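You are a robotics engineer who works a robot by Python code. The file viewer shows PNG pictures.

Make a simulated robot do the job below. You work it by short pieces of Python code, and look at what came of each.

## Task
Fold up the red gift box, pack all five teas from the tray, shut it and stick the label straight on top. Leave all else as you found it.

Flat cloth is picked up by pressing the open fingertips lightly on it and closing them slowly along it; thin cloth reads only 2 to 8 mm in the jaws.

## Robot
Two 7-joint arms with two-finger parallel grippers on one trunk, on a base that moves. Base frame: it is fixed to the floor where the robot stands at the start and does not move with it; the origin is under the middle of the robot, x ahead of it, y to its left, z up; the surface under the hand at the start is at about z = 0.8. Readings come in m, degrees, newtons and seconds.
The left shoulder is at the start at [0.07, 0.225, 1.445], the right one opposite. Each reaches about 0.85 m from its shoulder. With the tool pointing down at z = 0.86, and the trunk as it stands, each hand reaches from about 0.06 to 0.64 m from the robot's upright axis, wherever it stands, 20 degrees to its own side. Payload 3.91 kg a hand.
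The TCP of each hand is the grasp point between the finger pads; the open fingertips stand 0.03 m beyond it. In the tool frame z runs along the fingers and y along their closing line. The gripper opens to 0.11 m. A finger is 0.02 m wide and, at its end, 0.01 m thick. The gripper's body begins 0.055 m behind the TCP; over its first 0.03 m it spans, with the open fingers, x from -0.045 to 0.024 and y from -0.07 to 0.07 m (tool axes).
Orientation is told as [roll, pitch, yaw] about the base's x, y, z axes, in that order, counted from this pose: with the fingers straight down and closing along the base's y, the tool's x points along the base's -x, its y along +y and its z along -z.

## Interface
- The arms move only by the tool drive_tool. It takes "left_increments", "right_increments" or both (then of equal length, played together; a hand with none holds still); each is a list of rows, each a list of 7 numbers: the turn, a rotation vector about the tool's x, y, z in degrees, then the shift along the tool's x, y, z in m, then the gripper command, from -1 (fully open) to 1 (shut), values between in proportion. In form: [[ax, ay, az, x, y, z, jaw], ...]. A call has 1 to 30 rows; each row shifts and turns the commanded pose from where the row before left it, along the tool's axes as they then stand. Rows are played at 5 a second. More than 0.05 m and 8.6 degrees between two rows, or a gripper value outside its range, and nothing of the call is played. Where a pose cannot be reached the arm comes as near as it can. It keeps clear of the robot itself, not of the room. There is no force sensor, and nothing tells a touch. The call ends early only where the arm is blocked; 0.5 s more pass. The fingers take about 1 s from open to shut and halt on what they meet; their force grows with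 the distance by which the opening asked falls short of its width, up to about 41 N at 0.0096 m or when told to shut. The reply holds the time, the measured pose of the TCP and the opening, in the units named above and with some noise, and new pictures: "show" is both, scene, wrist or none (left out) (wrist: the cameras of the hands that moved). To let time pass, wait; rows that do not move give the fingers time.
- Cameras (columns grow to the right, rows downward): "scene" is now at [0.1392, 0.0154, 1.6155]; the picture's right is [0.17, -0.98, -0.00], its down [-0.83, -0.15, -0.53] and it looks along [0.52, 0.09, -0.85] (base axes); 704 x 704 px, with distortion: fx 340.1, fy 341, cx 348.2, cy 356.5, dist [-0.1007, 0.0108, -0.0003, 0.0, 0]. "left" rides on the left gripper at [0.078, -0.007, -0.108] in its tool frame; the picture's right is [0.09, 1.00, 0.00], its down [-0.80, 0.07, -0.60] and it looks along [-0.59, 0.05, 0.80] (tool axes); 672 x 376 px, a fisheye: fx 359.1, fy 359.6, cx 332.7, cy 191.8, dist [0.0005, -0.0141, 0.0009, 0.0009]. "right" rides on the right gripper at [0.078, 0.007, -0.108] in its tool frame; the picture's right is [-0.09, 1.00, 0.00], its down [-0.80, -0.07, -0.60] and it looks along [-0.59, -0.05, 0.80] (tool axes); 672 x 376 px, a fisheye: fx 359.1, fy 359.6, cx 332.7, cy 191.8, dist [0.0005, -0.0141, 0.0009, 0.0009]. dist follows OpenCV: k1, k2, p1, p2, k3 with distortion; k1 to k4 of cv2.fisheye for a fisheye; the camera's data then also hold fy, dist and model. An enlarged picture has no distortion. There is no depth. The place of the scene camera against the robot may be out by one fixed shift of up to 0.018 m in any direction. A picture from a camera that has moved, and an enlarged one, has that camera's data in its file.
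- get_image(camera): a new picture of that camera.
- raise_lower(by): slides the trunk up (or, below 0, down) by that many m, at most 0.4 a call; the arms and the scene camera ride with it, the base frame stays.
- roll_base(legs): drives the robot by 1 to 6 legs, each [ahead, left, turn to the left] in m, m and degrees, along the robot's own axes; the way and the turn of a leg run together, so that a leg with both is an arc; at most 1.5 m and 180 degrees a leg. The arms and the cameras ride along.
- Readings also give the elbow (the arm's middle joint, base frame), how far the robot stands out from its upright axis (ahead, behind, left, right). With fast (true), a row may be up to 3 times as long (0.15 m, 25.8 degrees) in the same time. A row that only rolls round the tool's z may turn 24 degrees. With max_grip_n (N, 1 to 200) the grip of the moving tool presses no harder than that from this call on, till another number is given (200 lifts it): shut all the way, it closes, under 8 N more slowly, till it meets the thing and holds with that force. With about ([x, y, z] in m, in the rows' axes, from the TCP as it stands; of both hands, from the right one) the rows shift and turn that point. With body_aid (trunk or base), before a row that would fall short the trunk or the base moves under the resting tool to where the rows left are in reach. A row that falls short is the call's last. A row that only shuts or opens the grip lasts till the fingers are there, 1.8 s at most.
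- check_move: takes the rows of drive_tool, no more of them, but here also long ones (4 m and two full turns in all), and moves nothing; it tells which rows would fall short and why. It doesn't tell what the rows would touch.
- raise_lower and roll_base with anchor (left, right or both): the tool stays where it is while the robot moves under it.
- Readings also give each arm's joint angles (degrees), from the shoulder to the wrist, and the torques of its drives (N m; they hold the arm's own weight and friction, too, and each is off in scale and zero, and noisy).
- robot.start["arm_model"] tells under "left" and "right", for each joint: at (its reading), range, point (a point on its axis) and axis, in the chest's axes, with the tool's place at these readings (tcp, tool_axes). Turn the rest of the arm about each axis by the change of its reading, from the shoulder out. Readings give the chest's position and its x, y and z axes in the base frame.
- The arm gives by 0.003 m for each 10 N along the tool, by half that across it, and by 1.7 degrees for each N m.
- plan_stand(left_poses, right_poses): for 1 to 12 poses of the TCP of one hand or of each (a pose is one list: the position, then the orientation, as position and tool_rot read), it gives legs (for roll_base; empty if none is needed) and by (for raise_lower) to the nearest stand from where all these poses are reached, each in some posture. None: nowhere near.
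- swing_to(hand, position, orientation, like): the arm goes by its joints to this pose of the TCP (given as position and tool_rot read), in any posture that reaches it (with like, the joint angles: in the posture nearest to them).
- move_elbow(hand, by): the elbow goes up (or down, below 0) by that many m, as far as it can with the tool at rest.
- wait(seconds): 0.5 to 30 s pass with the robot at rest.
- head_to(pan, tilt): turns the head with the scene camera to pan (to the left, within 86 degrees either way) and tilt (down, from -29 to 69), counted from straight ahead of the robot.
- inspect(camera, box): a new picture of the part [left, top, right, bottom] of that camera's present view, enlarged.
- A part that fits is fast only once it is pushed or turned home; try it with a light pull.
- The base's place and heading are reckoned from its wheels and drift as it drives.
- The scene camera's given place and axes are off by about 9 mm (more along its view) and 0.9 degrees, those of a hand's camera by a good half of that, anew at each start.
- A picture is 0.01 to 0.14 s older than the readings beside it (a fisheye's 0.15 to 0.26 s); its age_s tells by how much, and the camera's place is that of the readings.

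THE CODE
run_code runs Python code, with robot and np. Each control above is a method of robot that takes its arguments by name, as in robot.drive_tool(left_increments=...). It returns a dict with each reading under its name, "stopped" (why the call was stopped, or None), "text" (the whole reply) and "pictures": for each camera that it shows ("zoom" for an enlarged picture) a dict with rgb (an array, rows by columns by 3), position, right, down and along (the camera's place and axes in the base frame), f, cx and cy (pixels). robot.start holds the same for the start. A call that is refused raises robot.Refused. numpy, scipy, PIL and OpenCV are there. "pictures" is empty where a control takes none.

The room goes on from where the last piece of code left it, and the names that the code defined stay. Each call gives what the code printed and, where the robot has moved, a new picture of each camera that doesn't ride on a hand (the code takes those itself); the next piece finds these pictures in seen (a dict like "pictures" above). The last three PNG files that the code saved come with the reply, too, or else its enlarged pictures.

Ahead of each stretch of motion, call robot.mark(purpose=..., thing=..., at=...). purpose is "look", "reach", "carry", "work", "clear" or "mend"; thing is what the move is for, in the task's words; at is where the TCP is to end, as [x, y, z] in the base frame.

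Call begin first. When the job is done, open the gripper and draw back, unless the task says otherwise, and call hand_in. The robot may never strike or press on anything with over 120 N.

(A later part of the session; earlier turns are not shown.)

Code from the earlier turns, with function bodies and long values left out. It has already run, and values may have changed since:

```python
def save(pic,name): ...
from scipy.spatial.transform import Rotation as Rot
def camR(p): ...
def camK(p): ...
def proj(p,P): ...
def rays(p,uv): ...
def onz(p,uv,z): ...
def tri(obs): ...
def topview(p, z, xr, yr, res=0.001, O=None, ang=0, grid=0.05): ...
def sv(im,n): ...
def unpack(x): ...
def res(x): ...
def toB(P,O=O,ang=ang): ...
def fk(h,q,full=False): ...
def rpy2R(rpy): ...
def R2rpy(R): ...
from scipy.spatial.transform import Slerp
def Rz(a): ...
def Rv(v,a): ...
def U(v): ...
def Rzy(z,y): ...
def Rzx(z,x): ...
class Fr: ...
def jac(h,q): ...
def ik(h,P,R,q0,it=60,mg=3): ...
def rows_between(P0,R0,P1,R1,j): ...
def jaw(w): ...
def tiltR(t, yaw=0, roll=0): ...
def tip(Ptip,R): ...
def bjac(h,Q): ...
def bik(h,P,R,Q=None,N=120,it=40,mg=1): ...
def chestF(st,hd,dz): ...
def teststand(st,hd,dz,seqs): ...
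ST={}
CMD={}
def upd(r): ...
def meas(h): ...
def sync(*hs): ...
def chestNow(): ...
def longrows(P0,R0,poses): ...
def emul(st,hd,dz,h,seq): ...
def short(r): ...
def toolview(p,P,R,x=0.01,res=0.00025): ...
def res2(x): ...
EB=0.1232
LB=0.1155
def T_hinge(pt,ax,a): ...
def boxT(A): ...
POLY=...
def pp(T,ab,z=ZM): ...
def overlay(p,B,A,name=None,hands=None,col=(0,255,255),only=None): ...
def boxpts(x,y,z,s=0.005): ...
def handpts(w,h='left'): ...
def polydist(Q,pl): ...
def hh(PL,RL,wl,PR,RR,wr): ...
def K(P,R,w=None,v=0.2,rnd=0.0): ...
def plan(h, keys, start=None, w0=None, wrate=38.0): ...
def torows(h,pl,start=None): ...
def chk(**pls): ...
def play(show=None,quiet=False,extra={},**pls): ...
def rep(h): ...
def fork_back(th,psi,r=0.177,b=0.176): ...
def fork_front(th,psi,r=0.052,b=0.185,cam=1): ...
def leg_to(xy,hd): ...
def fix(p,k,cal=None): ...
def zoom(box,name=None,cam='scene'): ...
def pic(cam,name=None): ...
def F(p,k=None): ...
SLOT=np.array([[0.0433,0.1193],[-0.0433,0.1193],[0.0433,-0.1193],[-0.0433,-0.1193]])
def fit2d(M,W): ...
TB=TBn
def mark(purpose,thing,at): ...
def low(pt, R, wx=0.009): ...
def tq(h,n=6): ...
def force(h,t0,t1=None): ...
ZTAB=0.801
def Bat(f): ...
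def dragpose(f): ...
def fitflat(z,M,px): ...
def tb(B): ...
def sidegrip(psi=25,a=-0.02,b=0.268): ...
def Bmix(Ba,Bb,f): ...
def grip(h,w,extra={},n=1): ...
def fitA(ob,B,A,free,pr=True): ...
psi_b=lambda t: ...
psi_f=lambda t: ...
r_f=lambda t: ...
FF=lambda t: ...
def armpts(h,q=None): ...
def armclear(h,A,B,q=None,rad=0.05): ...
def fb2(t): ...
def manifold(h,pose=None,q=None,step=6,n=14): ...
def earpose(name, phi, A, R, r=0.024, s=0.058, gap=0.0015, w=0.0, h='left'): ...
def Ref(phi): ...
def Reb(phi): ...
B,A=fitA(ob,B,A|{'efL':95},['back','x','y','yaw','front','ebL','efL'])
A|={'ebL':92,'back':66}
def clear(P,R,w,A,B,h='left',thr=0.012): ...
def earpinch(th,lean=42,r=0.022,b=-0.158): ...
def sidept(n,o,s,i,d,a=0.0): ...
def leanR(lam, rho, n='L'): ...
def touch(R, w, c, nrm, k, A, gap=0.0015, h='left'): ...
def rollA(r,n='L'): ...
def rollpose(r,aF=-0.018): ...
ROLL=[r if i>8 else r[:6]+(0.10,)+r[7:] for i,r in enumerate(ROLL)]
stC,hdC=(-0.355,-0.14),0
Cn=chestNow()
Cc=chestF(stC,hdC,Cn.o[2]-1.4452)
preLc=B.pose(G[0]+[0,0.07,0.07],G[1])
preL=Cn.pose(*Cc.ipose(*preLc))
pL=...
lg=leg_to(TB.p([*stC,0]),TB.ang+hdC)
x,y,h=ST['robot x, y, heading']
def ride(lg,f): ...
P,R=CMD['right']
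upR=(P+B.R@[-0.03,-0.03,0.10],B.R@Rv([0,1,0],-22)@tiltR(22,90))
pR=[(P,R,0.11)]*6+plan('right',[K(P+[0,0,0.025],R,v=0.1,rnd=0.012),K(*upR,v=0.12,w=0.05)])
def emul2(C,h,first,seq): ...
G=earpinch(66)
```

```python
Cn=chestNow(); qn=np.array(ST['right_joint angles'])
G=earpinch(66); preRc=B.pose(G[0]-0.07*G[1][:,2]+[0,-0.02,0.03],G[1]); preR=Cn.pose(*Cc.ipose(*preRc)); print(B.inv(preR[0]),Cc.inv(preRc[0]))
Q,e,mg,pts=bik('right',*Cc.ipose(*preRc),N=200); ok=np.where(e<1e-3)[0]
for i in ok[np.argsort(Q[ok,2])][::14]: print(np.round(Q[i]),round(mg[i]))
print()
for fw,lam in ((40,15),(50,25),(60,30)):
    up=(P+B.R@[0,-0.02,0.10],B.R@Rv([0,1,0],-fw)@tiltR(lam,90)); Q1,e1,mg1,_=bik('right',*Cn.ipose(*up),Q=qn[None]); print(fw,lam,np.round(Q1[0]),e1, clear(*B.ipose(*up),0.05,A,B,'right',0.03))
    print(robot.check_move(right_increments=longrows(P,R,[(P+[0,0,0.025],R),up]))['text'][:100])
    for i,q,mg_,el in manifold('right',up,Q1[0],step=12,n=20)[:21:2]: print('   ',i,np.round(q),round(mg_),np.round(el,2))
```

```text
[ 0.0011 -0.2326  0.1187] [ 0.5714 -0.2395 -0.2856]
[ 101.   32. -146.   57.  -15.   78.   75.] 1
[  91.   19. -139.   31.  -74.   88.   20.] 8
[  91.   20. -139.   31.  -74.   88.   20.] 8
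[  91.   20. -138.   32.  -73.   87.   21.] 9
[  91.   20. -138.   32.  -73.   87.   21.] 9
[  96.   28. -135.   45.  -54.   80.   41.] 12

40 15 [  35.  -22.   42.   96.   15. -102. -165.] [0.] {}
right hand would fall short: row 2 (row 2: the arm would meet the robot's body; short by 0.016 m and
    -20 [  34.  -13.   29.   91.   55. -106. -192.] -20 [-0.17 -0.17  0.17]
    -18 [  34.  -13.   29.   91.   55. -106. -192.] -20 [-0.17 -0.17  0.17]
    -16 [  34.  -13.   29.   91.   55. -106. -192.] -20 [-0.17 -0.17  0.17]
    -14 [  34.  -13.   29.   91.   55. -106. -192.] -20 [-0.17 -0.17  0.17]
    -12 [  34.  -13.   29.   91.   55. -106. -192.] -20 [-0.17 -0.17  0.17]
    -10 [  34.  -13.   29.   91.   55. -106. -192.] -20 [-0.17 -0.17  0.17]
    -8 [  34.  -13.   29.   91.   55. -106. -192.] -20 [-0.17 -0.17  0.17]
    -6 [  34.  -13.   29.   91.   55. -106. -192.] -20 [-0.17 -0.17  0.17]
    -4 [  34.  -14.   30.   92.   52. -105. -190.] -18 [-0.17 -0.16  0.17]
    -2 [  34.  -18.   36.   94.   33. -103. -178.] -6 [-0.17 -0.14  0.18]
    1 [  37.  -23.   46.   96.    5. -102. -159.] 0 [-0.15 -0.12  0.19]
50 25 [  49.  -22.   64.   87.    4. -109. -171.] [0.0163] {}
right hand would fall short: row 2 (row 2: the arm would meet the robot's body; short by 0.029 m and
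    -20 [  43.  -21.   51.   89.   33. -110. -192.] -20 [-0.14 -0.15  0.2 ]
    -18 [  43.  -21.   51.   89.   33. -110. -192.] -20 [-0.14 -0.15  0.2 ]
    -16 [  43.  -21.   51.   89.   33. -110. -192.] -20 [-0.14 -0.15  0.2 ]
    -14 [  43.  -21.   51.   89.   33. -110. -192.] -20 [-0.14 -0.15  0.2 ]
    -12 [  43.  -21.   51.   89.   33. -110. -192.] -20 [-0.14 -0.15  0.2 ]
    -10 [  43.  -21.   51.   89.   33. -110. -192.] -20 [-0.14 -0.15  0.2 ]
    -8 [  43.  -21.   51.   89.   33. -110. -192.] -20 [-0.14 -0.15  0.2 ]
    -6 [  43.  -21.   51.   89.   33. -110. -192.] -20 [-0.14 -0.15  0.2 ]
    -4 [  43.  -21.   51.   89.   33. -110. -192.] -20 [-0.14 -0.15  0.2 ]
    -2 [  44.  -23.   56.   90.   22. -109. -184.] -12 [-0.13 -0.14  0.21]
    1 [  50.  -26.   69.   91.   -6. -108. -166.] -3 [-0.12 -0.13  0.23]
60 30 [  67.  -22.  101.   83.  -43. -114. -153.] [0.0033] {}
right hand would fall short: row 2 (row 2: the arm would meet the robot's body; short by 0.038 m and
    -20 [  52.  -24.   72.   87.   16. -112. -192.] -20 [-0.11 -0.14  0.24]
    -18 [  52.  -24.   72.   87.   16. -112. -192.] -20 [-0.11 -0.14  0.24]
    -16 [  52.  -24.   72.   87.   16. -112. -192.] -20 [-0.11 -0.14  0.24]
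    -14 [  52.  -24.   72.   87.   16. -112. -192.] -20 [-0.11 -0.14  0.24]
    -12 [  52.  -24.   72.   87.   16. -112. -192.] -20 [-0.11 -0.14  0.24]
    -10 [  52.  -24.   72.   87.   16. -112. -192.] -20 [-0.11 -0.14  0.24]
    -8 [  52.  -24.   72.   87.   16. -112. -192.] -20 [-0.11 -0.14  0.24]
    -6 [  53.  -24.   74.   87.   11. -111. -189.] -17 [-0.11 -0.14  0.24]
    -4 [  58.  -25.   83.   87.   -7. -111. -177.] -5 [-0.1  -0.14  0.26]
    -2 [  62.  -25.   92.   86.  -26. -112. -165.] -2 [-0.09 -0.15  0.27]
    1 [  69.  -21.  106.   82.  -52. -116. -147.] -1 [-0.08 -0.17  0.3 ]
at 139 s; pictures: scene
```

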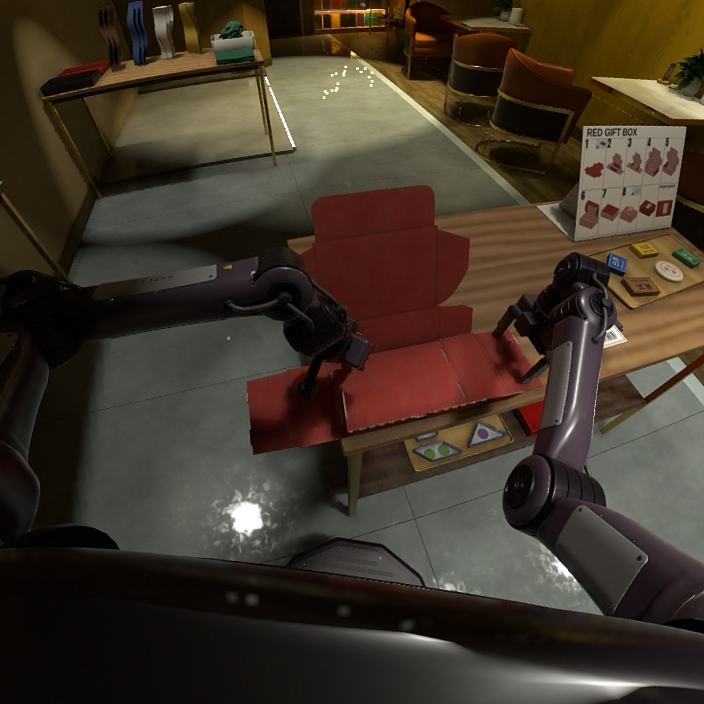

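```python
def swingcheck(h,q0,q1,A,B,w=0.05,C=None,n=11,pr=True):
    C=C or chestNow(); P0=fk(h,q0)[0]; P1=fk(h,q1)[0]; dev=0; worst={}
    for f in np.linspace(0,1,n):
        q=np.array(q0)*(1-f)+np.array(q1)*f; Pq,Rq=fk(h,q); t=np.clip((Pq-P0)@(P1-P0)/((P1-P0)@(P1-P0)+1e-9),0,1); dev=max(dev,np.linalg.norm(Pq-P0-t*(P1-P0)))
        g=B.ipose(*C.pose(Pq,Rq)); c=clear(*g,w,A,B,h,0.04)
        if pr: print('  ',np.round(g[0],3),c)
    return dev
stC,hdC=(-0.345,-0.17),3
Cc=chestF(stC,hdC,Cn.o[2]-1.4452)
G=earpinch(83); preRc=B.pose(G[0]-0.07*G[1][:,2]+[0.015,-0.03,0.05],G[1]); preR=Cn.pose(*Cc.ipose(*preRc))
Q,e,mg,pts=bik('right',*Cc.ipose(*preRc),N=200); ok=np.where(e<1e-3)[0]
for i in ok[np.argsort(Q[ok,2])][::12]: print(np.round(Q[i]),round(mg[i]))
q1=Q[ok[np.argmax(mg[ok])]]; print(q1)
up=(P+B.R@[0.0,-0.04,0.11],B.R@tiltR(35,-10))
Q0,e0,_,_=bik('right',*Cn.ipose(*up),Q=np.array([[30,0,0,80,0,-70,0.]])); print(Q0,e0)
print(robot.check_move(right_increments=longrows(P,R,[(P+[0,0,0.025],R),up]))['text'][:150])
print(swingcheck('right',Q0[0],q1,A,B))
```

```text
[ 117.   49. -145.   84.  -23.   54.   61.] 2
[ 81.  55. -85.  73. -74.  36.  29.] 10
[ 76.  54. -76.  72. -79.  33.  27.] 5
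[ 72.  53. -70.  70. -82.  29.  25.] 2
[ 71.  52. -68.  70. -83.  29.  25.] 1
[ 71.  52. -68.  70. -83.  29.  25.] 1
[ 71.  52. -68.  70. -83.  29.  25.] 1
[-57. 138.  16.  85.   4.  55.  79.] 9
[-65. 130.  38.  84. -28.  54.  58.] 1
[-65. 130.  38.  84. -28.  54.  58.] 1
[  99.889    54.8916 -115.3091   79.1545  -53.2999   47.3684   42.0172]
[[ 23.4679 -13.0729  29.0157 102.0422 -22.7709 -89.764  -18.134 ]] [0.]
every row is in reach
   [-0.002 -0.294  0.134] {}
   [ 0.094 -0.269  0.259] {}
   [ 0.155 -0.2    0.363] {}
   [ 0.186 -0.111  0.422] {}
   [ 0.195 -0.029  0.428] {}
   [0.189 0.021 0.389] {}
   [0.172 0.027 0.324] {'fing:tuck': 0.3}
   [ 0.142 -0.01   0.255] {'fing:lid': 13.5, 'fing:tuck': 0.0, 'body:tuck': 26.8}
   [ 0.098 -0.077  0.199] {'fing:lid': 5.9, 'fing:tuck': 28.7, 'fing:dR': 31.1}
   [ 0.038 -0.155  0.163] {}
   [-0.034 -0.227  0.146] {}
0.4131921073957961
at 139 s; pictures: scene
```

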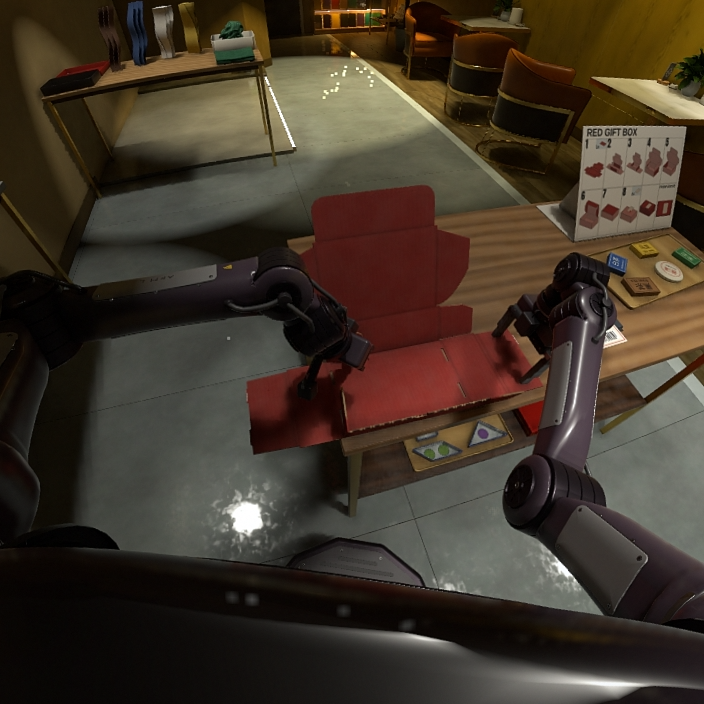

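```python
up=(P+B.R@[-0.06,-0.04,0.12],B.R@tiltR(45,0))
Q0,e0,_,_=bik('right',*Cn.ipose(*up),Q=np.array([[20,0,0,100,0,-70,0.]])); print(Q0,e0)
print(robot.check_move(right_increments=longrows(P,R,[(P+[0,0,0.025],R),up]))['text'][:150])
mf=manifold('right',up,Q0[0],step=12,n=22)
for i,q,mg_,el in mf[:26:2]: print('   ',i,np.round(q),round(mg_),np.round(el,2))
def follow(h,q,poses,C=None,n=6,pr=True):
    C=C or chestNow(); q=np.array(q,float); P0,R0=C.pose(*fk(h,q))
    for P1,R1 in poses:
        sl=Slerp([0,1],Rot.from_matrix(np.array([R0,R1])))
        for f in np.linspace(0,1,n+1)[1:]:
            Qx,e,mg,pts=bik(h,*C.ipose(P0+(P1-P0)*f,sl([f])[0].as_matrix()),Q=q[None],it=8); q=Qx[0]
        if pr: print('    ->',np.round(q),'e %.3f m %.0f'%(e[0],mg[0]),np.round(TB.inv(C.p(pts[0,3])),2))
        P0,R0=P1,R1
    return q
for k in (4,8,12): 
    print(mf[k][0]); follow('right',mf[k][1],[preRc,B.pose(*earpinch(83)),B.pose(*earpinch(90))],Cc)
```

```text
[[ 37.5527 -22.      64.2386 101.5633 -83.     -89.2829   1.2472]] [0.0335]
every row is in reach
    -22 [  22.    8.    8.  102.  104. -116. -126.] -20 [-0.26 -0.24  0.14]
    -20 [  23.    1.   13.  103.   96. -111. -125.] -12 [-0.24 -0.21  0.14]
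    -18 [  24.   -9.   22.  107.   79. -103. -119.] 5 [-0.22 -0.17  0.14]
    -16 [  25.  -16.   28.  110.   61.  -99. -108.] 7 [-0.2  -0.13  0.15]
    -14 [ 26. -22.  34. 112.  42. -97. -97.] 1 [-0.19 -0.11  0.16]
    -12 [ 27. -26.  40. 113.  23. -96. -84.] -3 [-0.19 -0.09  0.17]
    -10 [ 29. -30.  47. 114.   4. -95. -72.] -7 [-0.17 -0.08  0.18]
    -8 [ 33. -32.  55. 114. -15. -95. -60.] -9 [-0.16 -0.08  0.19]
    -6 [ 38. -33.  63. 113. -34. -96. -48.] -10 [-0.15 -0.08  0.2 ]
    -4 [ 44. -33.  72. 111. -52. -98. -37.] -10 [-0.13 -0.09  0.22]
    -2 [  51.  -32.   81.  108.  -69. -101.  -26.] -9 [-0.11 -0.1   0.24]
    1 [  60.  -30.   93.  105.  -87. -106.  -17.] -7 [-0.09 -0.12  0.27]
    3 [  71.  -27.  106.  102. -101. -114.  -13.] -17 [-0.08 -0.14  0.31]
-18
    -> [  35.  -22.   46.   94.  -10. -114.  -96.] e 0.106 m 1 [-0.1  -0.28  0.18]
    -> [  27.  -22.   33.   85.   16. -114. -116.] e 0.019 m 1 [-0.13 -0.28  0.16]
    -> [  25.  -22.   33.   90.   18. -114. -122.] e 0.026 m 1 [-0.14 -0.28  0.16]
-14
    -> [  31.  -18.   36.   93.   11. -114. -108.] e 0.104 m 1 [-0.11 -0.3   0.17]
    -> [  29.  -22.   42.   85.   -4. -114. -102.] e 0.053 m 1 [-0.12 -0.28  0.17]
    -> [  25.  -22.   33.   90.   18. -114. -122.] e 0.026 m 1 [-0.14 -0.28  0.16]
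-10
    -> [  35.  -22.   46.   94.  -10. -114.  -96.] e 0.106 m 1 [-0.1  -0.28  0.18]
    -> [  27.  -22.   33.   85.   16. -114. -116.] e 0.019 m 1 [-0.13 -0.28  0.16]
    -> [  25.  -22.   33.   90.   18. -114. -122.] e 0.026 m 1 [-0.14 -0.28  0.16]
at 139 s; pictures: scene
```

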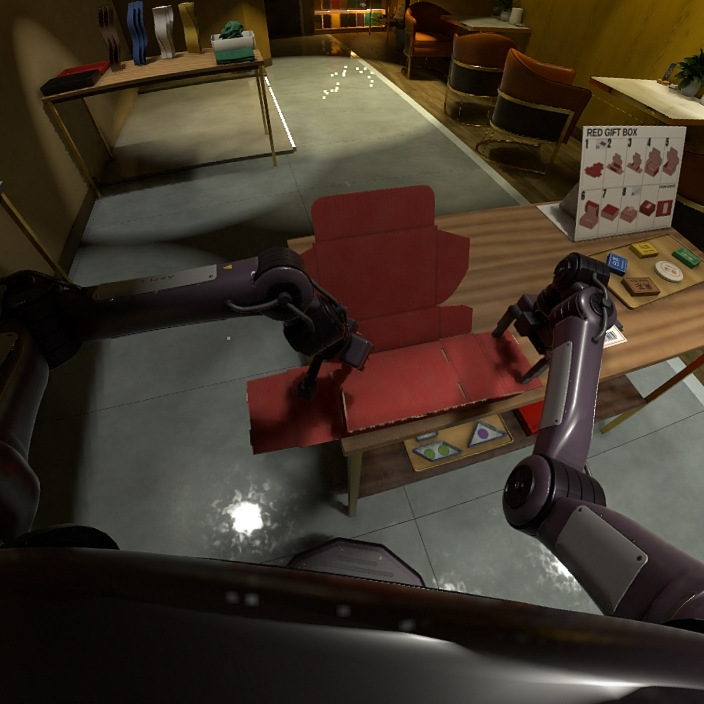

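```python
up=(P+B.R@[0.0,-0.05,0.11],B.R@tiltR(68,-15))
Q0,e0,_,_=bik('right',*Cn.ipose(*up),Q=np.array([[10,0,0,100,0,-40,0.]])); print(Q0,e0,clear(*B.ipose(*up),0.05,A,B,'right',0.03))
pR=plan('right',[K(P+[0,0,0.025],R,v=0.1,rnd=0.012),K(P+B.R@[0,-0.03,0.08],B.R@tiltR(28,15)@Rz(-25),rnd=0.03),K(*up,v=0.15,w=0.05)])
print(len(pR),chk(right=pR))
for P_,R_,w in pR[1:]: 
    c=clear(*B.ipose(P_,R_),w,A,B,'right',0.02)
    if c: print(c)
mf=manifold('right',up,Q0[0],step=12,n=14)
for i,q,mg_,el in mf[:20:2]: print('   ',i,np.round(q),round(mg_),np.round(el,2))
for k in (2,6,10): 
    print(mf[k][0]); follow('right',mf[k][1],[preRc,B.pose(*earpinch(83)),B.pose(*earpinch(90))],Cc)
lg=leg_to(TB.p([*stC,0]),TB.ang+hdC)
for f in np.linspace(0,1,4):
    F0,F1=ride(lg,f); r_=B.ipose(*F1.pose(*F0.ipose(*up))); print(np.round(r_[0],3),clear(*r_,0.05,A,B,'right',0.03))
```

```text
[[  1.7446   3.9071  21.2067 106.9138 -35.6395 -37.5033  15.1736]] [0.] {}
17 right hand would fall short: row 12, 13, 14, 15, 16, 17 (row 12: the arm would meet the robot's body; short by 0.005 m and 7.0 degrees; another posture of the arm reaches the last pose; with body_aid the robot looks for a place from which the rows are in reach)
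{'fing:iR': 17.6, 'fing:table': 18.9}
    -14 [ 47.  74. -76. 108.   8. -26.  79.] 36 [-0.41 -0.44  0.34]
    -12 [ 32.  73. -59. 109.   5. -26.  75.] 35 [-0.42 -0.43  0.32]
    -10 [ 17.  69. -41. 109.   2. -26.  70.] 35 [-0.42 -0.42  0.29]
    -8 [  6.  61. -24. 109.  -4. -26.  63.] 35 [-0.43 -0.4   0.25]
    -6 [ -1.  49. -10. 108. -12. -27.  53.] 36 [-0.44 -0.36  0.2 ]
    -4 [ -3.  34.   1. 108. -20. -29.  41.] 36 [-0.42 -0.3   0.16]
    -2 [ -2.  19.  11. 108. -28. -33.  28.] 36 [-0.39 -0.24  0.12]
    1 [  4.  -3.  26. 107. -39. -40.   9.] 20 [-0.32 -0.16  0.11]
    3 [ 11. -16.  37. 106. -43. -46.  -5.] 7 [-0.27 -0.11  0.12]
    5 [ 20. -27.  50. 106. -45. -52. -18.] -4 [-0.22 -0.08  0.15]
-12
    -> [ 73.  53. -71.  71. -82.  30.  25.] e 0.000 m 2 [-0.07 -0.61  0.35]
    -> [ 60.  47. -71.  75. -67.  22.  31.] e 0.000 m 17 [-0.06 -0.59  0.3 ]
    -> [ 57.  52. -70.  83. -60.  18.  31.] e 0.000 m 24 [-0.08 -0.61  0.3 ]
-8
    -> [ 71.  52. -68.  70. -83.  29.  25.] e 0.000 m 1 [-0.07 -0.61  0.35]
    -> [ 59.  46. -69.  74. -68.  21.  30.] e 0.000 m 16 [-0.06 -0.59  0.3 ]
    -> [ 55.  51. -67.  83. -61.  17.  30.] e 0.000 m 23 [-0.09 -0.6   0.3 ]
-4
    -> [ 72.  52. -68.  70. -83.  29.  25.] e 0.000 m 1 [-0.07 -0.61  0.35]
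    -> [ 59.  46. -69.  74. -68.  21.  30.] e 0.000 m 16 [-0.06 -0.59  0.3 ]
    -> [ 55.  51. -67.  83. -61.  17.  30.] e 0.000 m 23 [-0.09 -0.6   0.3 ]
[-0.001 -0.304  0.134] {}
[ 0.057 -0.315  0.134] {}
[ 0.116 -0.318  0.134] {}
[ 0.175 -0.311  0.134] {'cam:disp': 13.8}
at 139 s; pictures: scene
```

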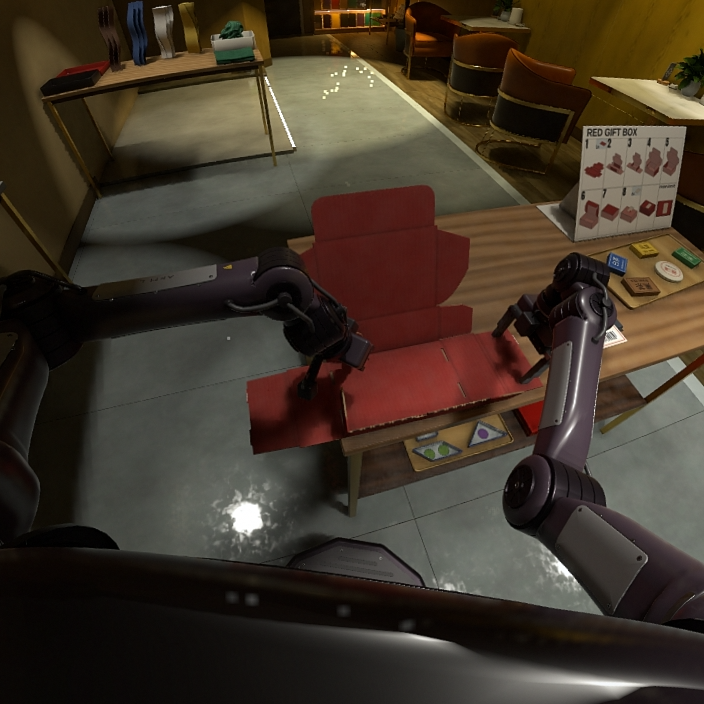

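```python
up=(P+B.R@[-0.02,-0.05,0.13],B.R@tiltR(66,-10))
pR=plan('right',[K(P+[0,0,0.025],R,v=0.1,rnd=0.012),K(P+B.R@[-0.01,-0.035,0.09],B.R@tiltR(42,-10),rnd=0.03),K(*up,v=0.15,w=0.05)])
print(len(pR),chk(right=pR))
G=rollpose(ROLL[0]); preLc=B.pose(G[0]+[0,0.07,0.07],G[1]); preL=Cn.pose(*Cc.ipose(*preLc))
pL=plan('left',[K(*B.pose(*earpose('ebL',ph,A,Reb(ph))),v=0.1) for ph in (148,130,110,92)]+[K(*B.pose([0.02,0.21,0.08],tiltR(42,-85)),rnd=0.03),K(*preL,w=0.10)])
print(len(pL),chk(left=pL))
G=earpinch(83)
mid=B.pose([0.11,-0.27,0.14],tiltR(50,45))
print(emul2(Cc,'right',[p[:2] for p in pR[::3]]+[up],[mid,preRc,B.pose(*G),B.pose(*earpinch(90))]))
print(emul2(Cc,'left',[p[:2] for p in pL[3::3]]+[pL[-1][:2]],[B.pose(*rollpose(r)) for r in ROLL])[:200])
for f in np.linspace(0,1,4):
    F0,F1=ride(lg,f); r_=B.ipose(*F1.pose(*F0.ipose(*up))); l=B.ipose(*F1.pose(*F0.ipose(*preL))); print(np.round(r_[0],3),clear(*r_,0.05,A,B,'right',0.03),np.round(l[0],3),clear(*l,0.1,A,B,thr=0.03))
```

```text
18 right hand would fall short: row 13, 14, 15, 16, 17, 18 (row 13: the arm would meet the robot's body; short by 0.003 m and 3.0 degrees; another posture of the arm reaches the last pose; with body_aid the robot looks for a place from which the rows are in reach)
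12 every row is in reach
right hand would fall short: row 5, 6, 7, 8, 9, 10, 11 (row 5: the arm would meet the robot's body; short by 0.003 m and 3.0 degrees; another posture of the arm reaches the last pose; with body_aid the robot looks for a place from which the rows are in reach)
every row is in reach
[-0.021 -0.304  0.154] {} [0.075 0.395 0.054] {}
[ 0.037 -0.318  0.154] {} [0.024 0.387 0.054] {}
[ 0.097 -0.324  0.154] {'cam:disp': 24.8} [-0.025  0.371  0.054] {}
[ 0.157 -0.32   0.154] {'cam:disp': 19.9} [-0.071  0.348  0.054] {}
at 139 s; pictures: scene
```

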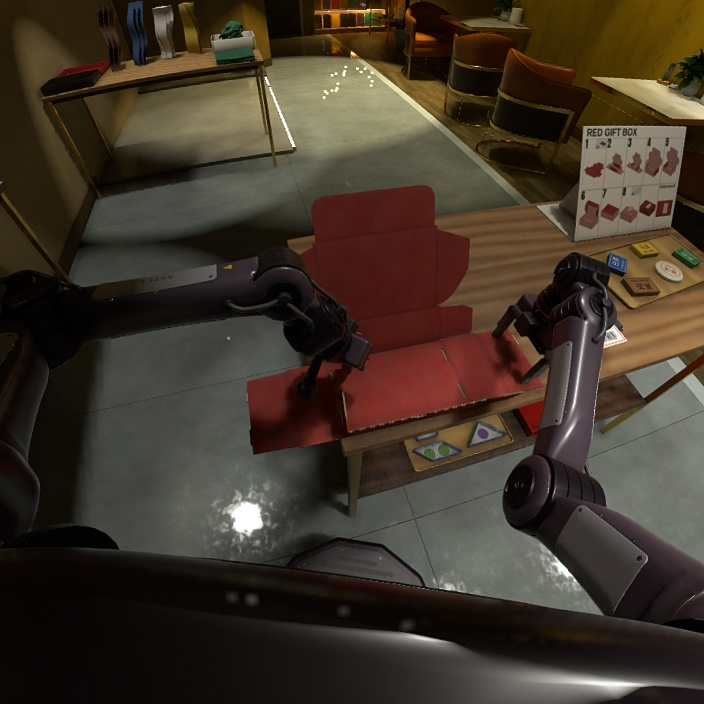

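```python
for y1,y2,t2,da in [(-35,-35,66,0.0),(-35,-10,70,0.0),(-50,-40,66,0.0),(-25,-25,66,0.03),(10,20,66,0.0),(-35,-35,55,0.02)]:
    up=(P+B.R@[da,-0.05,0.13],B.R@tiltR(t2,y2))
    first=[(P+[0,0,0.025],R),(P+B.R@[0,-0.035,0.08],B.R@tiltR(35,y1)),up]
    print(y1,y2,t2,da,emul2(Cc,'right',first,[mid,preRc,B.pose(*G),B.pose(*earpinch(90))])[:130])
```

```text
-35 -35 66 0.0 right hand would fall short: row 3 (row 3: the arm would meet the robot's body; short by 0.046 m and 27.0 degrees; another posture
-35 -10 70 0.0 right hand would fall short: row 3 (row 3: the arm would meet the robot's body; short by 0.049 m and 40.0 degrees; another posture
-50 -40 66 0.0 every row is in reach
-25 -25 66 0.03 right hand would fall short: row 2, 3, 4, 5, 6, 7 (row 2: the arm would meet the robot's body; short by 0.014 m and 25.0 degrees; 
10 20 66 0.0 right hand would fall short: row 4, 5, 6, 7 (row 4: the arm would meet the robot's body; short by 0.046 m and 10.0 degrees; anothe
-35 -35 55 0.02 right hand would fall short: row 3 (row 3: the arm would meet the robot's body; short by 0.046 m and 16.0 degrees; another posture
at 139 s; pictures: scene
```

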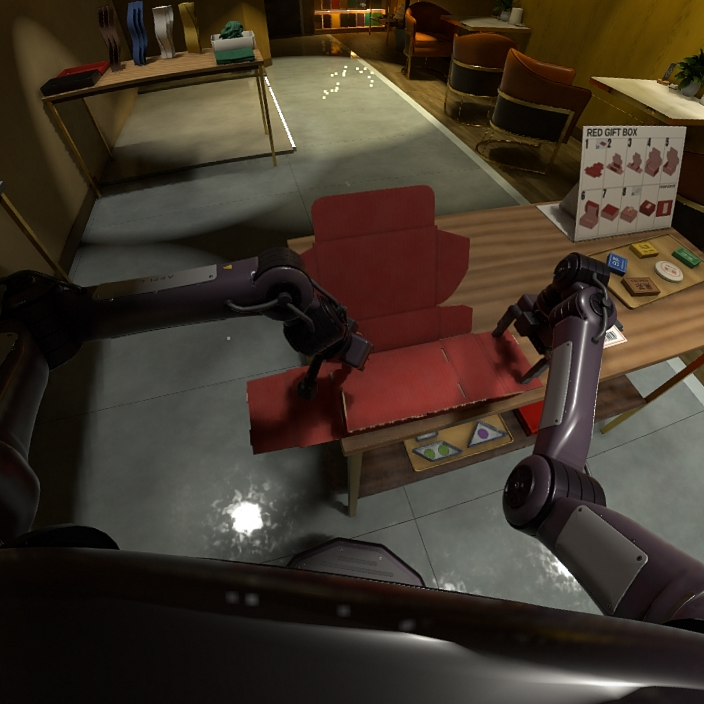

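```python
up=(P+B.R@[0,-0.05,0.14],B.R@tiltR(66,-40))
pR=plan('right',[K(P+[0,0,0.025],R,v=0.1,rnd=0.012),K(P+B.R@[0,-0.035,0.085],B.R@tiltR(35,-50),rnd=0.03),K(*up,v=0.15,w=0.05)],wrate=42)
print(len(pR),chk(right=pR,left=pL))
for P_,R_,w in pR[1:]: 
    c=clear(*B.ipose(P_,R_),w,A,B,'right',0.025)
    if c: print(np.round(B.inv(P_),3),c)
for f in np.linspace(0,1,5):
    F0,F1=ride(lg,f); r_=B.ipose(*F1.pose(*F0.ipose(*up))); print(np.round(r_[0],3),clear(*r_,0.05,A,B,'right',0.04))
print(emul2(Cc,'right',[p[:2] for p in pR],[mid,preRc,B.pose(*G),B.pose(*earpinch(90))]))
print(max(np.linalg.norm(r[:3]) for r in torows('right',pR)))
```

```text
22 every row is in reach
[-0.001 -0.255  0.046] {'fing:iR': 11.6, 'fing:table': 12.9}
[-0.001 -0.256  0.052] {'fing:sR': 24.3, 'fing:iR': 16.2, 'fing:table': 17.4}
[-0.001 -0.259  0.058] {'fing:iR': 20.7, 'fing:table': 21.9}
[-0.001 -0.261  0.062] {'fing:iR': 23.3, 'fing:table': 24.5}
[-0.001 -0.277  0.089] {'fing:disp': 20.9}
[-0.001 -0.28   0.095] {'fing:disp': 17.4}
[-0.001 -0.283  0.101] {'fing:disp': 16.4}
[-0.001 -0.286  0.107] {'fing:disp': 18.0}
[-0.001 -0.288  0.112] {'fing:disp': 21.4}
[-0.001 -0.304  0.164] {}
[ 0.042 -0.313  0.164] {}
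[ 0.086 -0.318  0.164] {}
[ 0.131 -0.317  0.164] {}
[ 0.175 -0.311  0.164] {}
every row is in reach
8.360276623513974
at 139 s; pictures: scene
```

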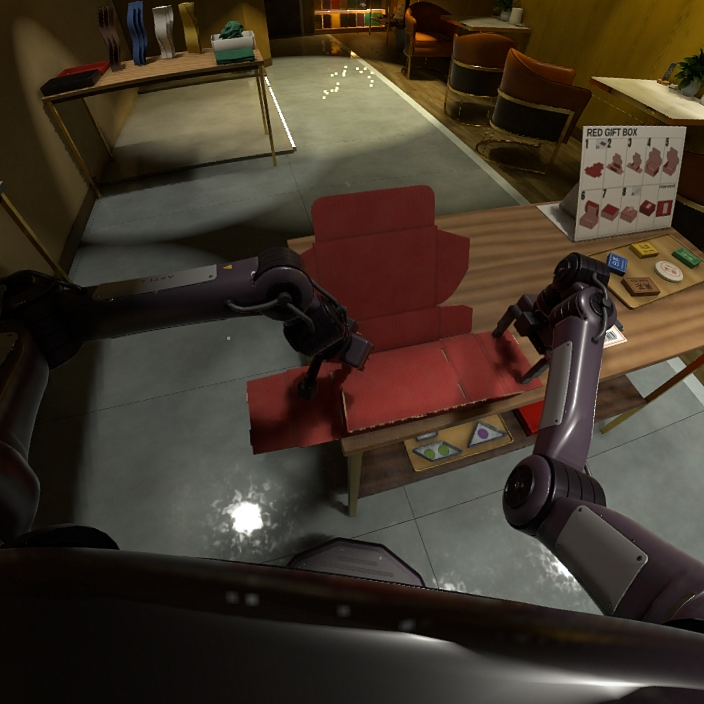

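```python
mark('clear','red gift box left back ear',preL[0])
play(left=pL,right=[(P,R,0.11)]*5+pR)
mark('reach','red gift box right back ear',preRc[0])
print(armclear('right',A,B),armclear('left',A,B))
r=upd(robot.roll_base(legs=[lg])); print(r['stopped'],ST['robot x, y, heading']); sync()
r=upd(robot.head_to(pan=-3,tilt=55))
z=zoom([190,190,530,530],'a.png'); overlay(F(z),B,A,'b.png')
```

```text
left err mm [-1.6  3.2  3.9] deg [ 0.4  0.1 -0.1] w 0.0998 q [74.7, 71.3, -106.8, 70.6, -66.0, 67.0, -8.0] tq [13.53, 5.89, 5.0, -0.14, 0.0, 1.2, 0.04] elb [0.032 0.474 0.372]
right err mm [ 0.   0.7 -1.2] deg [ 0.2 -0.1  0.3] w 0.0502 q [2.9, -4.4, 2.2, 113.3, 23.9, -47.2, -15.5] tq [9.92, 0.28, -0.6, 8.0, -0.39, 0.95, 0.04] elb [-0.319 -0.143  0.109]
('front', np.float64(0.109)) ('iL', np.float64(0.258))
None [0.1121, 0.3334, -17.1]
at 149 s; pictures: scene, a.png, b.png
```

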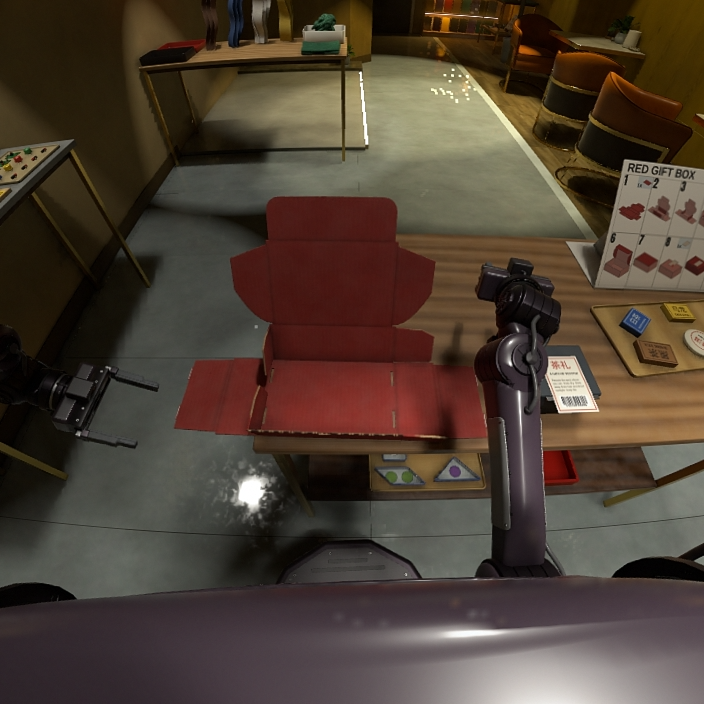

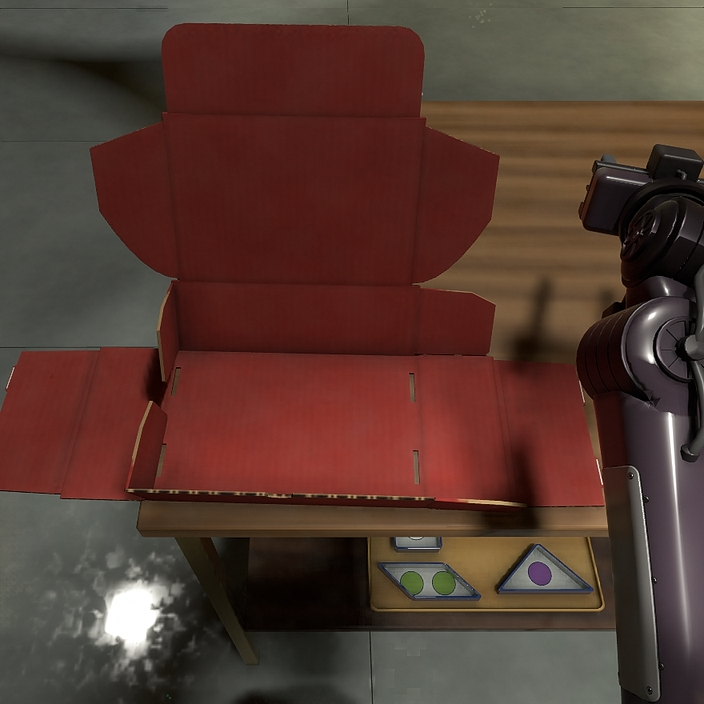

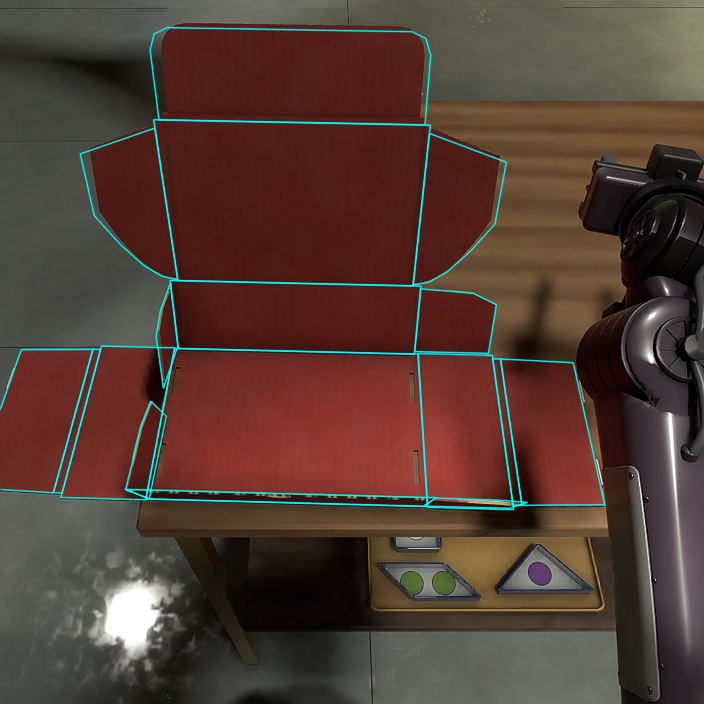

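```python
wl=pic('left'); zz=zoom([240,40,640,376],'b.png','left'); z2=zoom([230,300,500,470],'a.png')
```

```text
at 149 s; pictures: b.png, a.png
```

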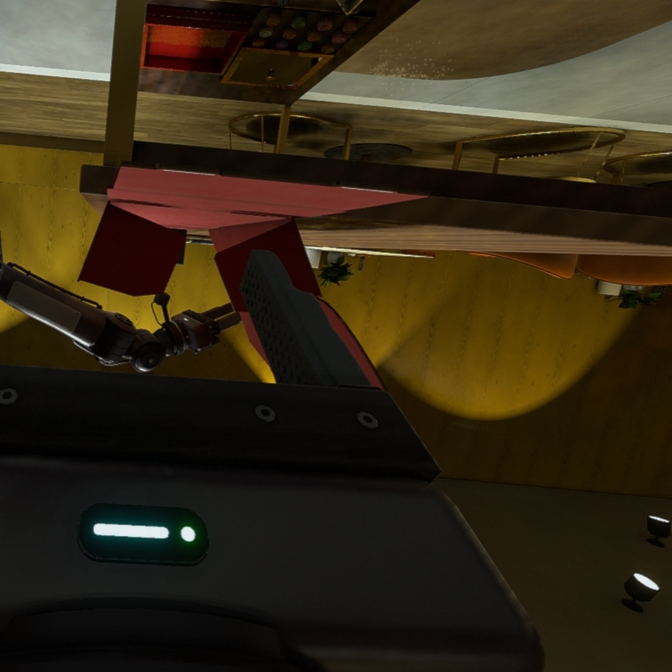

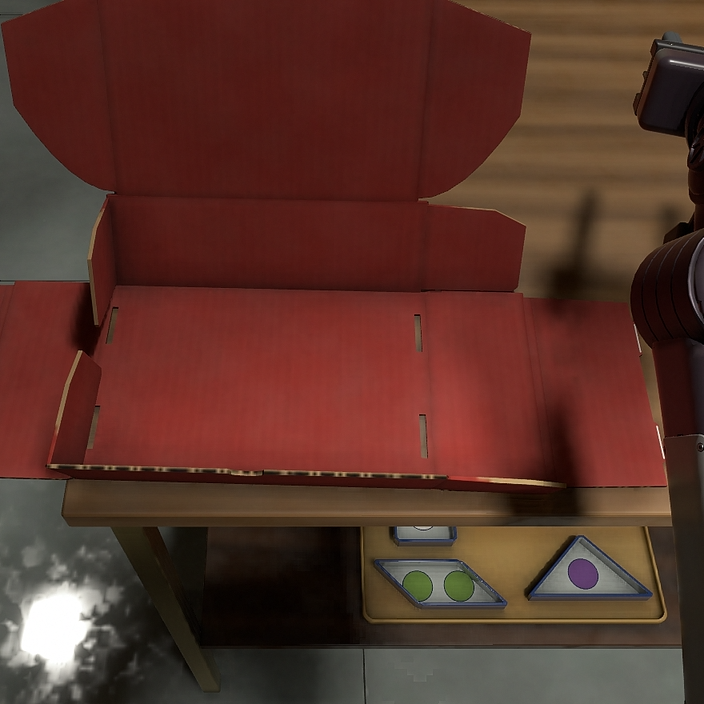

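```python
ob=[(z2,'base',SLOT[0],(112,325)),(z2,'base',SLOT[2],(418,333)),(z2,'base',SLOT[3],(423,437)),(z2,'front',(-0.16,EB),(50,467)),(z2,'front',(-0.16,-EB),(447,477)),(z2,'efL',(-0.1423,0.1995),(80,352)),(z2,'ebL',(0.1423,0.1995),(90,261)),(z2,'ebL',(0.0855,0.1985),(97,324)),
(z2,'lid',(0.162,LB),(115,193)),(z2,'lid',(0.162,-LB),(419,199)),(z2,'ebR',(0.1423,-0.1995),(526,226)),(z2,'dR',(0.289,-0.184),(531,33)),(z2,'dL',(0.289,0.184),(2,23)),(z,'lid',(0.32,LB),(163,113)),(z,'lid',(0.32,-LB),(426,118)),(z,'iL',(0.0765,0.2865),(21,351)),(z2,'oR',(0.0833,-0.204),(523,293))]
Bold=B
B,A=fitA(ob,B,A|{'back':62},['back','lid','x','y','yaw','front','ebL','efL']); overlay(F(zz),B,A,'a.png')
print(TB.inv(onz(F(z2),[(63,517),(670,517)],ZTAB)))
```

```text
(array([ 0.0991, -0.1317]), np.float64(-1.6)) {'back': np.float64(62.1), 'front': np.float64(74.5), 'efL': np.float64(95.8), 'lid': np.float64(1.3), 'ebL': np.float64(93.3)} res [ 0  1  0  1  1  0 -4 -1  2  0  0  1 -1 -2  1  5  1  0  0  0  0  0  2 -1 -1 -2 -1 -1  1 -1  0  0 -1  0]
[[-0.0059  0.0004  0.    ]
 [-0.0056 -0.4131  0.    ]]
at 149 s; pictures: a.png
```

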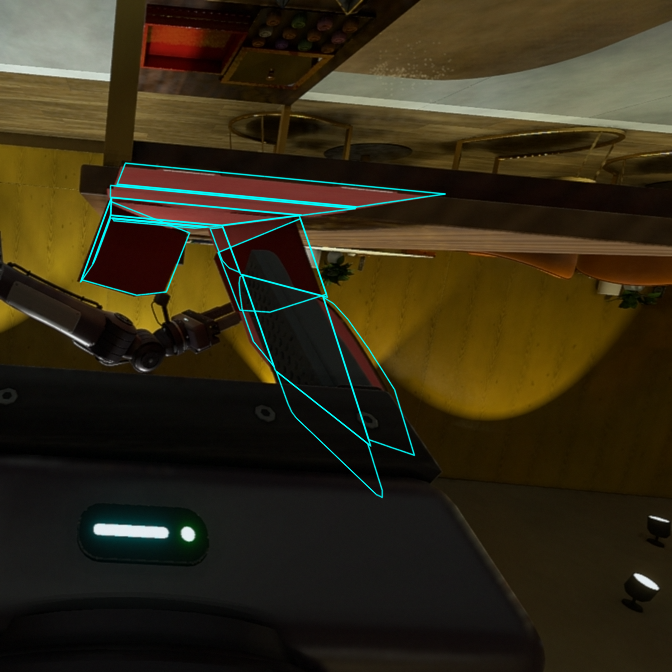

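```python
G=earpinch(75); Ga=(G[0]+[0.008,0,0],G[1])
pre=(Ga[0]-0.06*Ga[1][:,2]+[0.0,-0.015,0.02],Ga[1])
pR=plan('right',[K(*B.pose([0.12,-0.28,0.15],tiltR(50,45)),rnd=0.03),K(*B.pose(*pre),w=0.05,rnd=0.02),K(*B.pose(*Ga),v=0.08)],wrate=42)
for P_,R_,w in pR: 
    c=clear(*B.ipose(P_,R_),w,A,B,'right',0.02)
    if c: print(np.round(B.inv(P_),3),c)
print(len(pR),chk(right=pR+plan('right',[K(*B.pose(*earpinch(90)))],start=pR[-1][:2])))
```

```text
[ 0.11  -0.218  0.09 ] {'fing:ebR': 17.7}
[ 0.108 -0.208  0.079] {'fing:ebR': 14.5, 'cam:disp': 14.6}
[ 0.106 -0.198  0.067] {'fing:ebR': 15.5, 'body:dR': 18.0, 'cam:disp': 14.0}
[ 0.104 -0.188  0.056] {'fing:ebR': 16.5, 'fing:table': 18.5, 'body:dR': 14.5, 'cam:disp': 13.6}
[ 0.102 -0.178  0.044] {'fing:ebR': 17.4, 'fing:table': 7.0, 'body:dR': 12.9, 'cam:disp': 13.2}
19 every row is in reach
at 149 s; pictures: scene
```

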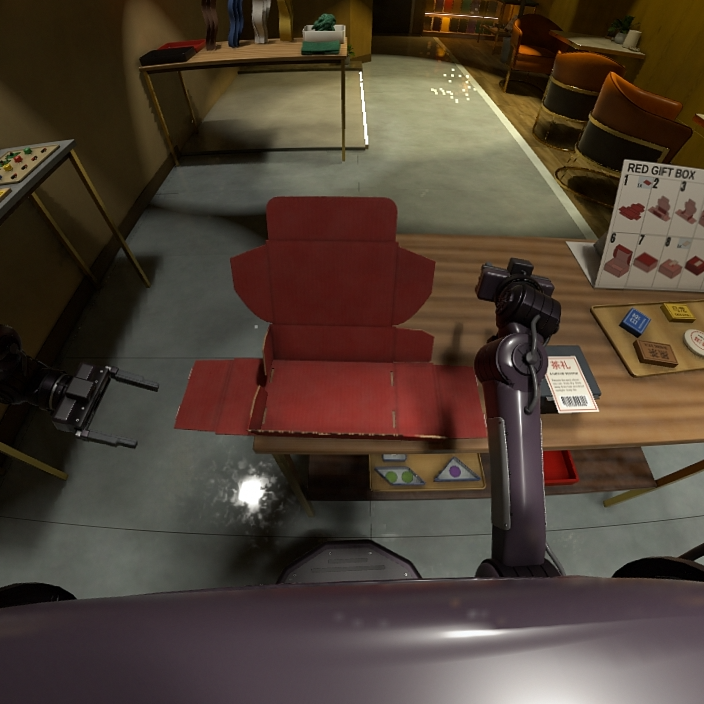

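```python
mark('reach','red gift box right back ear',B.pose(*Ga)[0])
play(right=pR[:-4]); print(armclear('right',A,B))
wr=pic('right'); overlay(F(wr),B,A,'a.png'); zz=zoom([170,0,500,260],'b.png','right')
```

```text
right err mm [ 1.7 -3.7 -0.6] deg [-0.  -0.1 -0. ] w 0.0502 q [72.7, 43.0, -78.6, 61.4, -79.6, 33.3, 26.8] tq [16.85, 2.06, 5.3, 1.92, 0.23, 0.67, 0.07] elb [-0.038 -0.579  0.339]
('dR', np.float64(0.123))
at 153 s; pictures: scene, a.png, b.png
```

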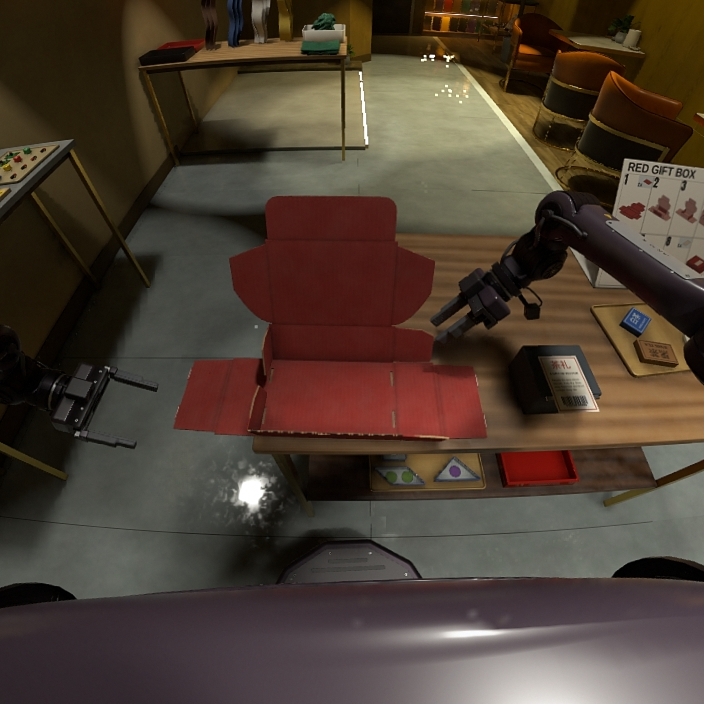

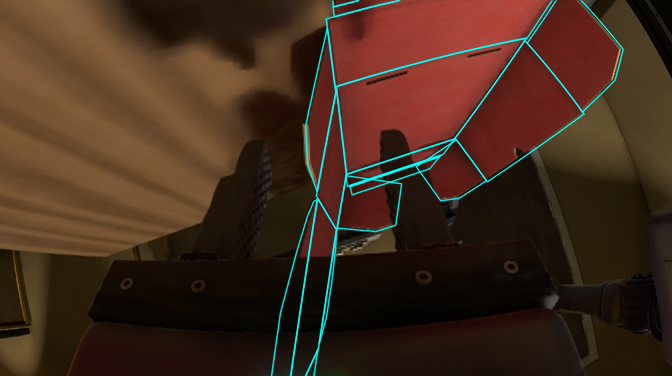

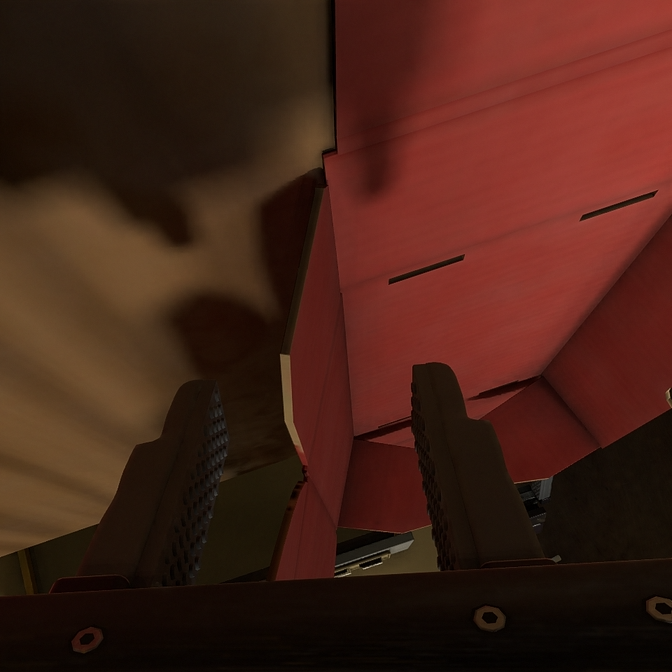

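```python
play(right=pR[-4:]+plan('right',[K(*B.pose(G[0]+[0.002,0,0],G[1]),w=0.012)|{'t':0.6}],start=pR[-1][:2],w0=0.05),quiet=True)
print(grip('right',0.0)); t0=tq('right'); rep('right')
def holdR(th,dz=-0.003): g=earpinch(th); return B.pose(g[0]+[0.001,0,dz],g[1])
mark('work','red gift box back wall',holdR(84)[0])
play(right=plan('right',[K(*holdR(79,-0.001),v=0.05),K(*holdR(84),v=0.05)],wrate=15)); print(force('right',t0))
z=zoom([170,190,510,530],'b.png'); overlay(F(z),B,A|{'back':84},'a.png'); wr=pic('right'); overlay(F(wr),B,A|{'back':84},'c.png')
```

```text
0.002
right err mm [ 1.2 -1.5  0.3] deg [-0.1 -0.2  0.2] w 0.002 q [69.7, 41.4, -84.0, 66.2, -67.9, 32.5, 34.0] tq [16.66, 1.45, 4.61, 1.14, 0.32, 0.39, 0.0] elb [-0.036 -0.571  0.324]
right err mm [ 2.  -1.8  2.6] deg [ 0.4 -0.1 -0.2] w 0.002 q [65.3, 48.6, -80.0, 78.3, -59.7, 25.1, 35.0] tq [13.68, 2.12, 4.14, 1.2, 0.14, -0.23, 0.01] elb [-0.065 -0.602  0.319]
[-1.0597 -0.1169 -3.5065]
at 156 s; pictures: scene, b.png, a.png, c.png
```

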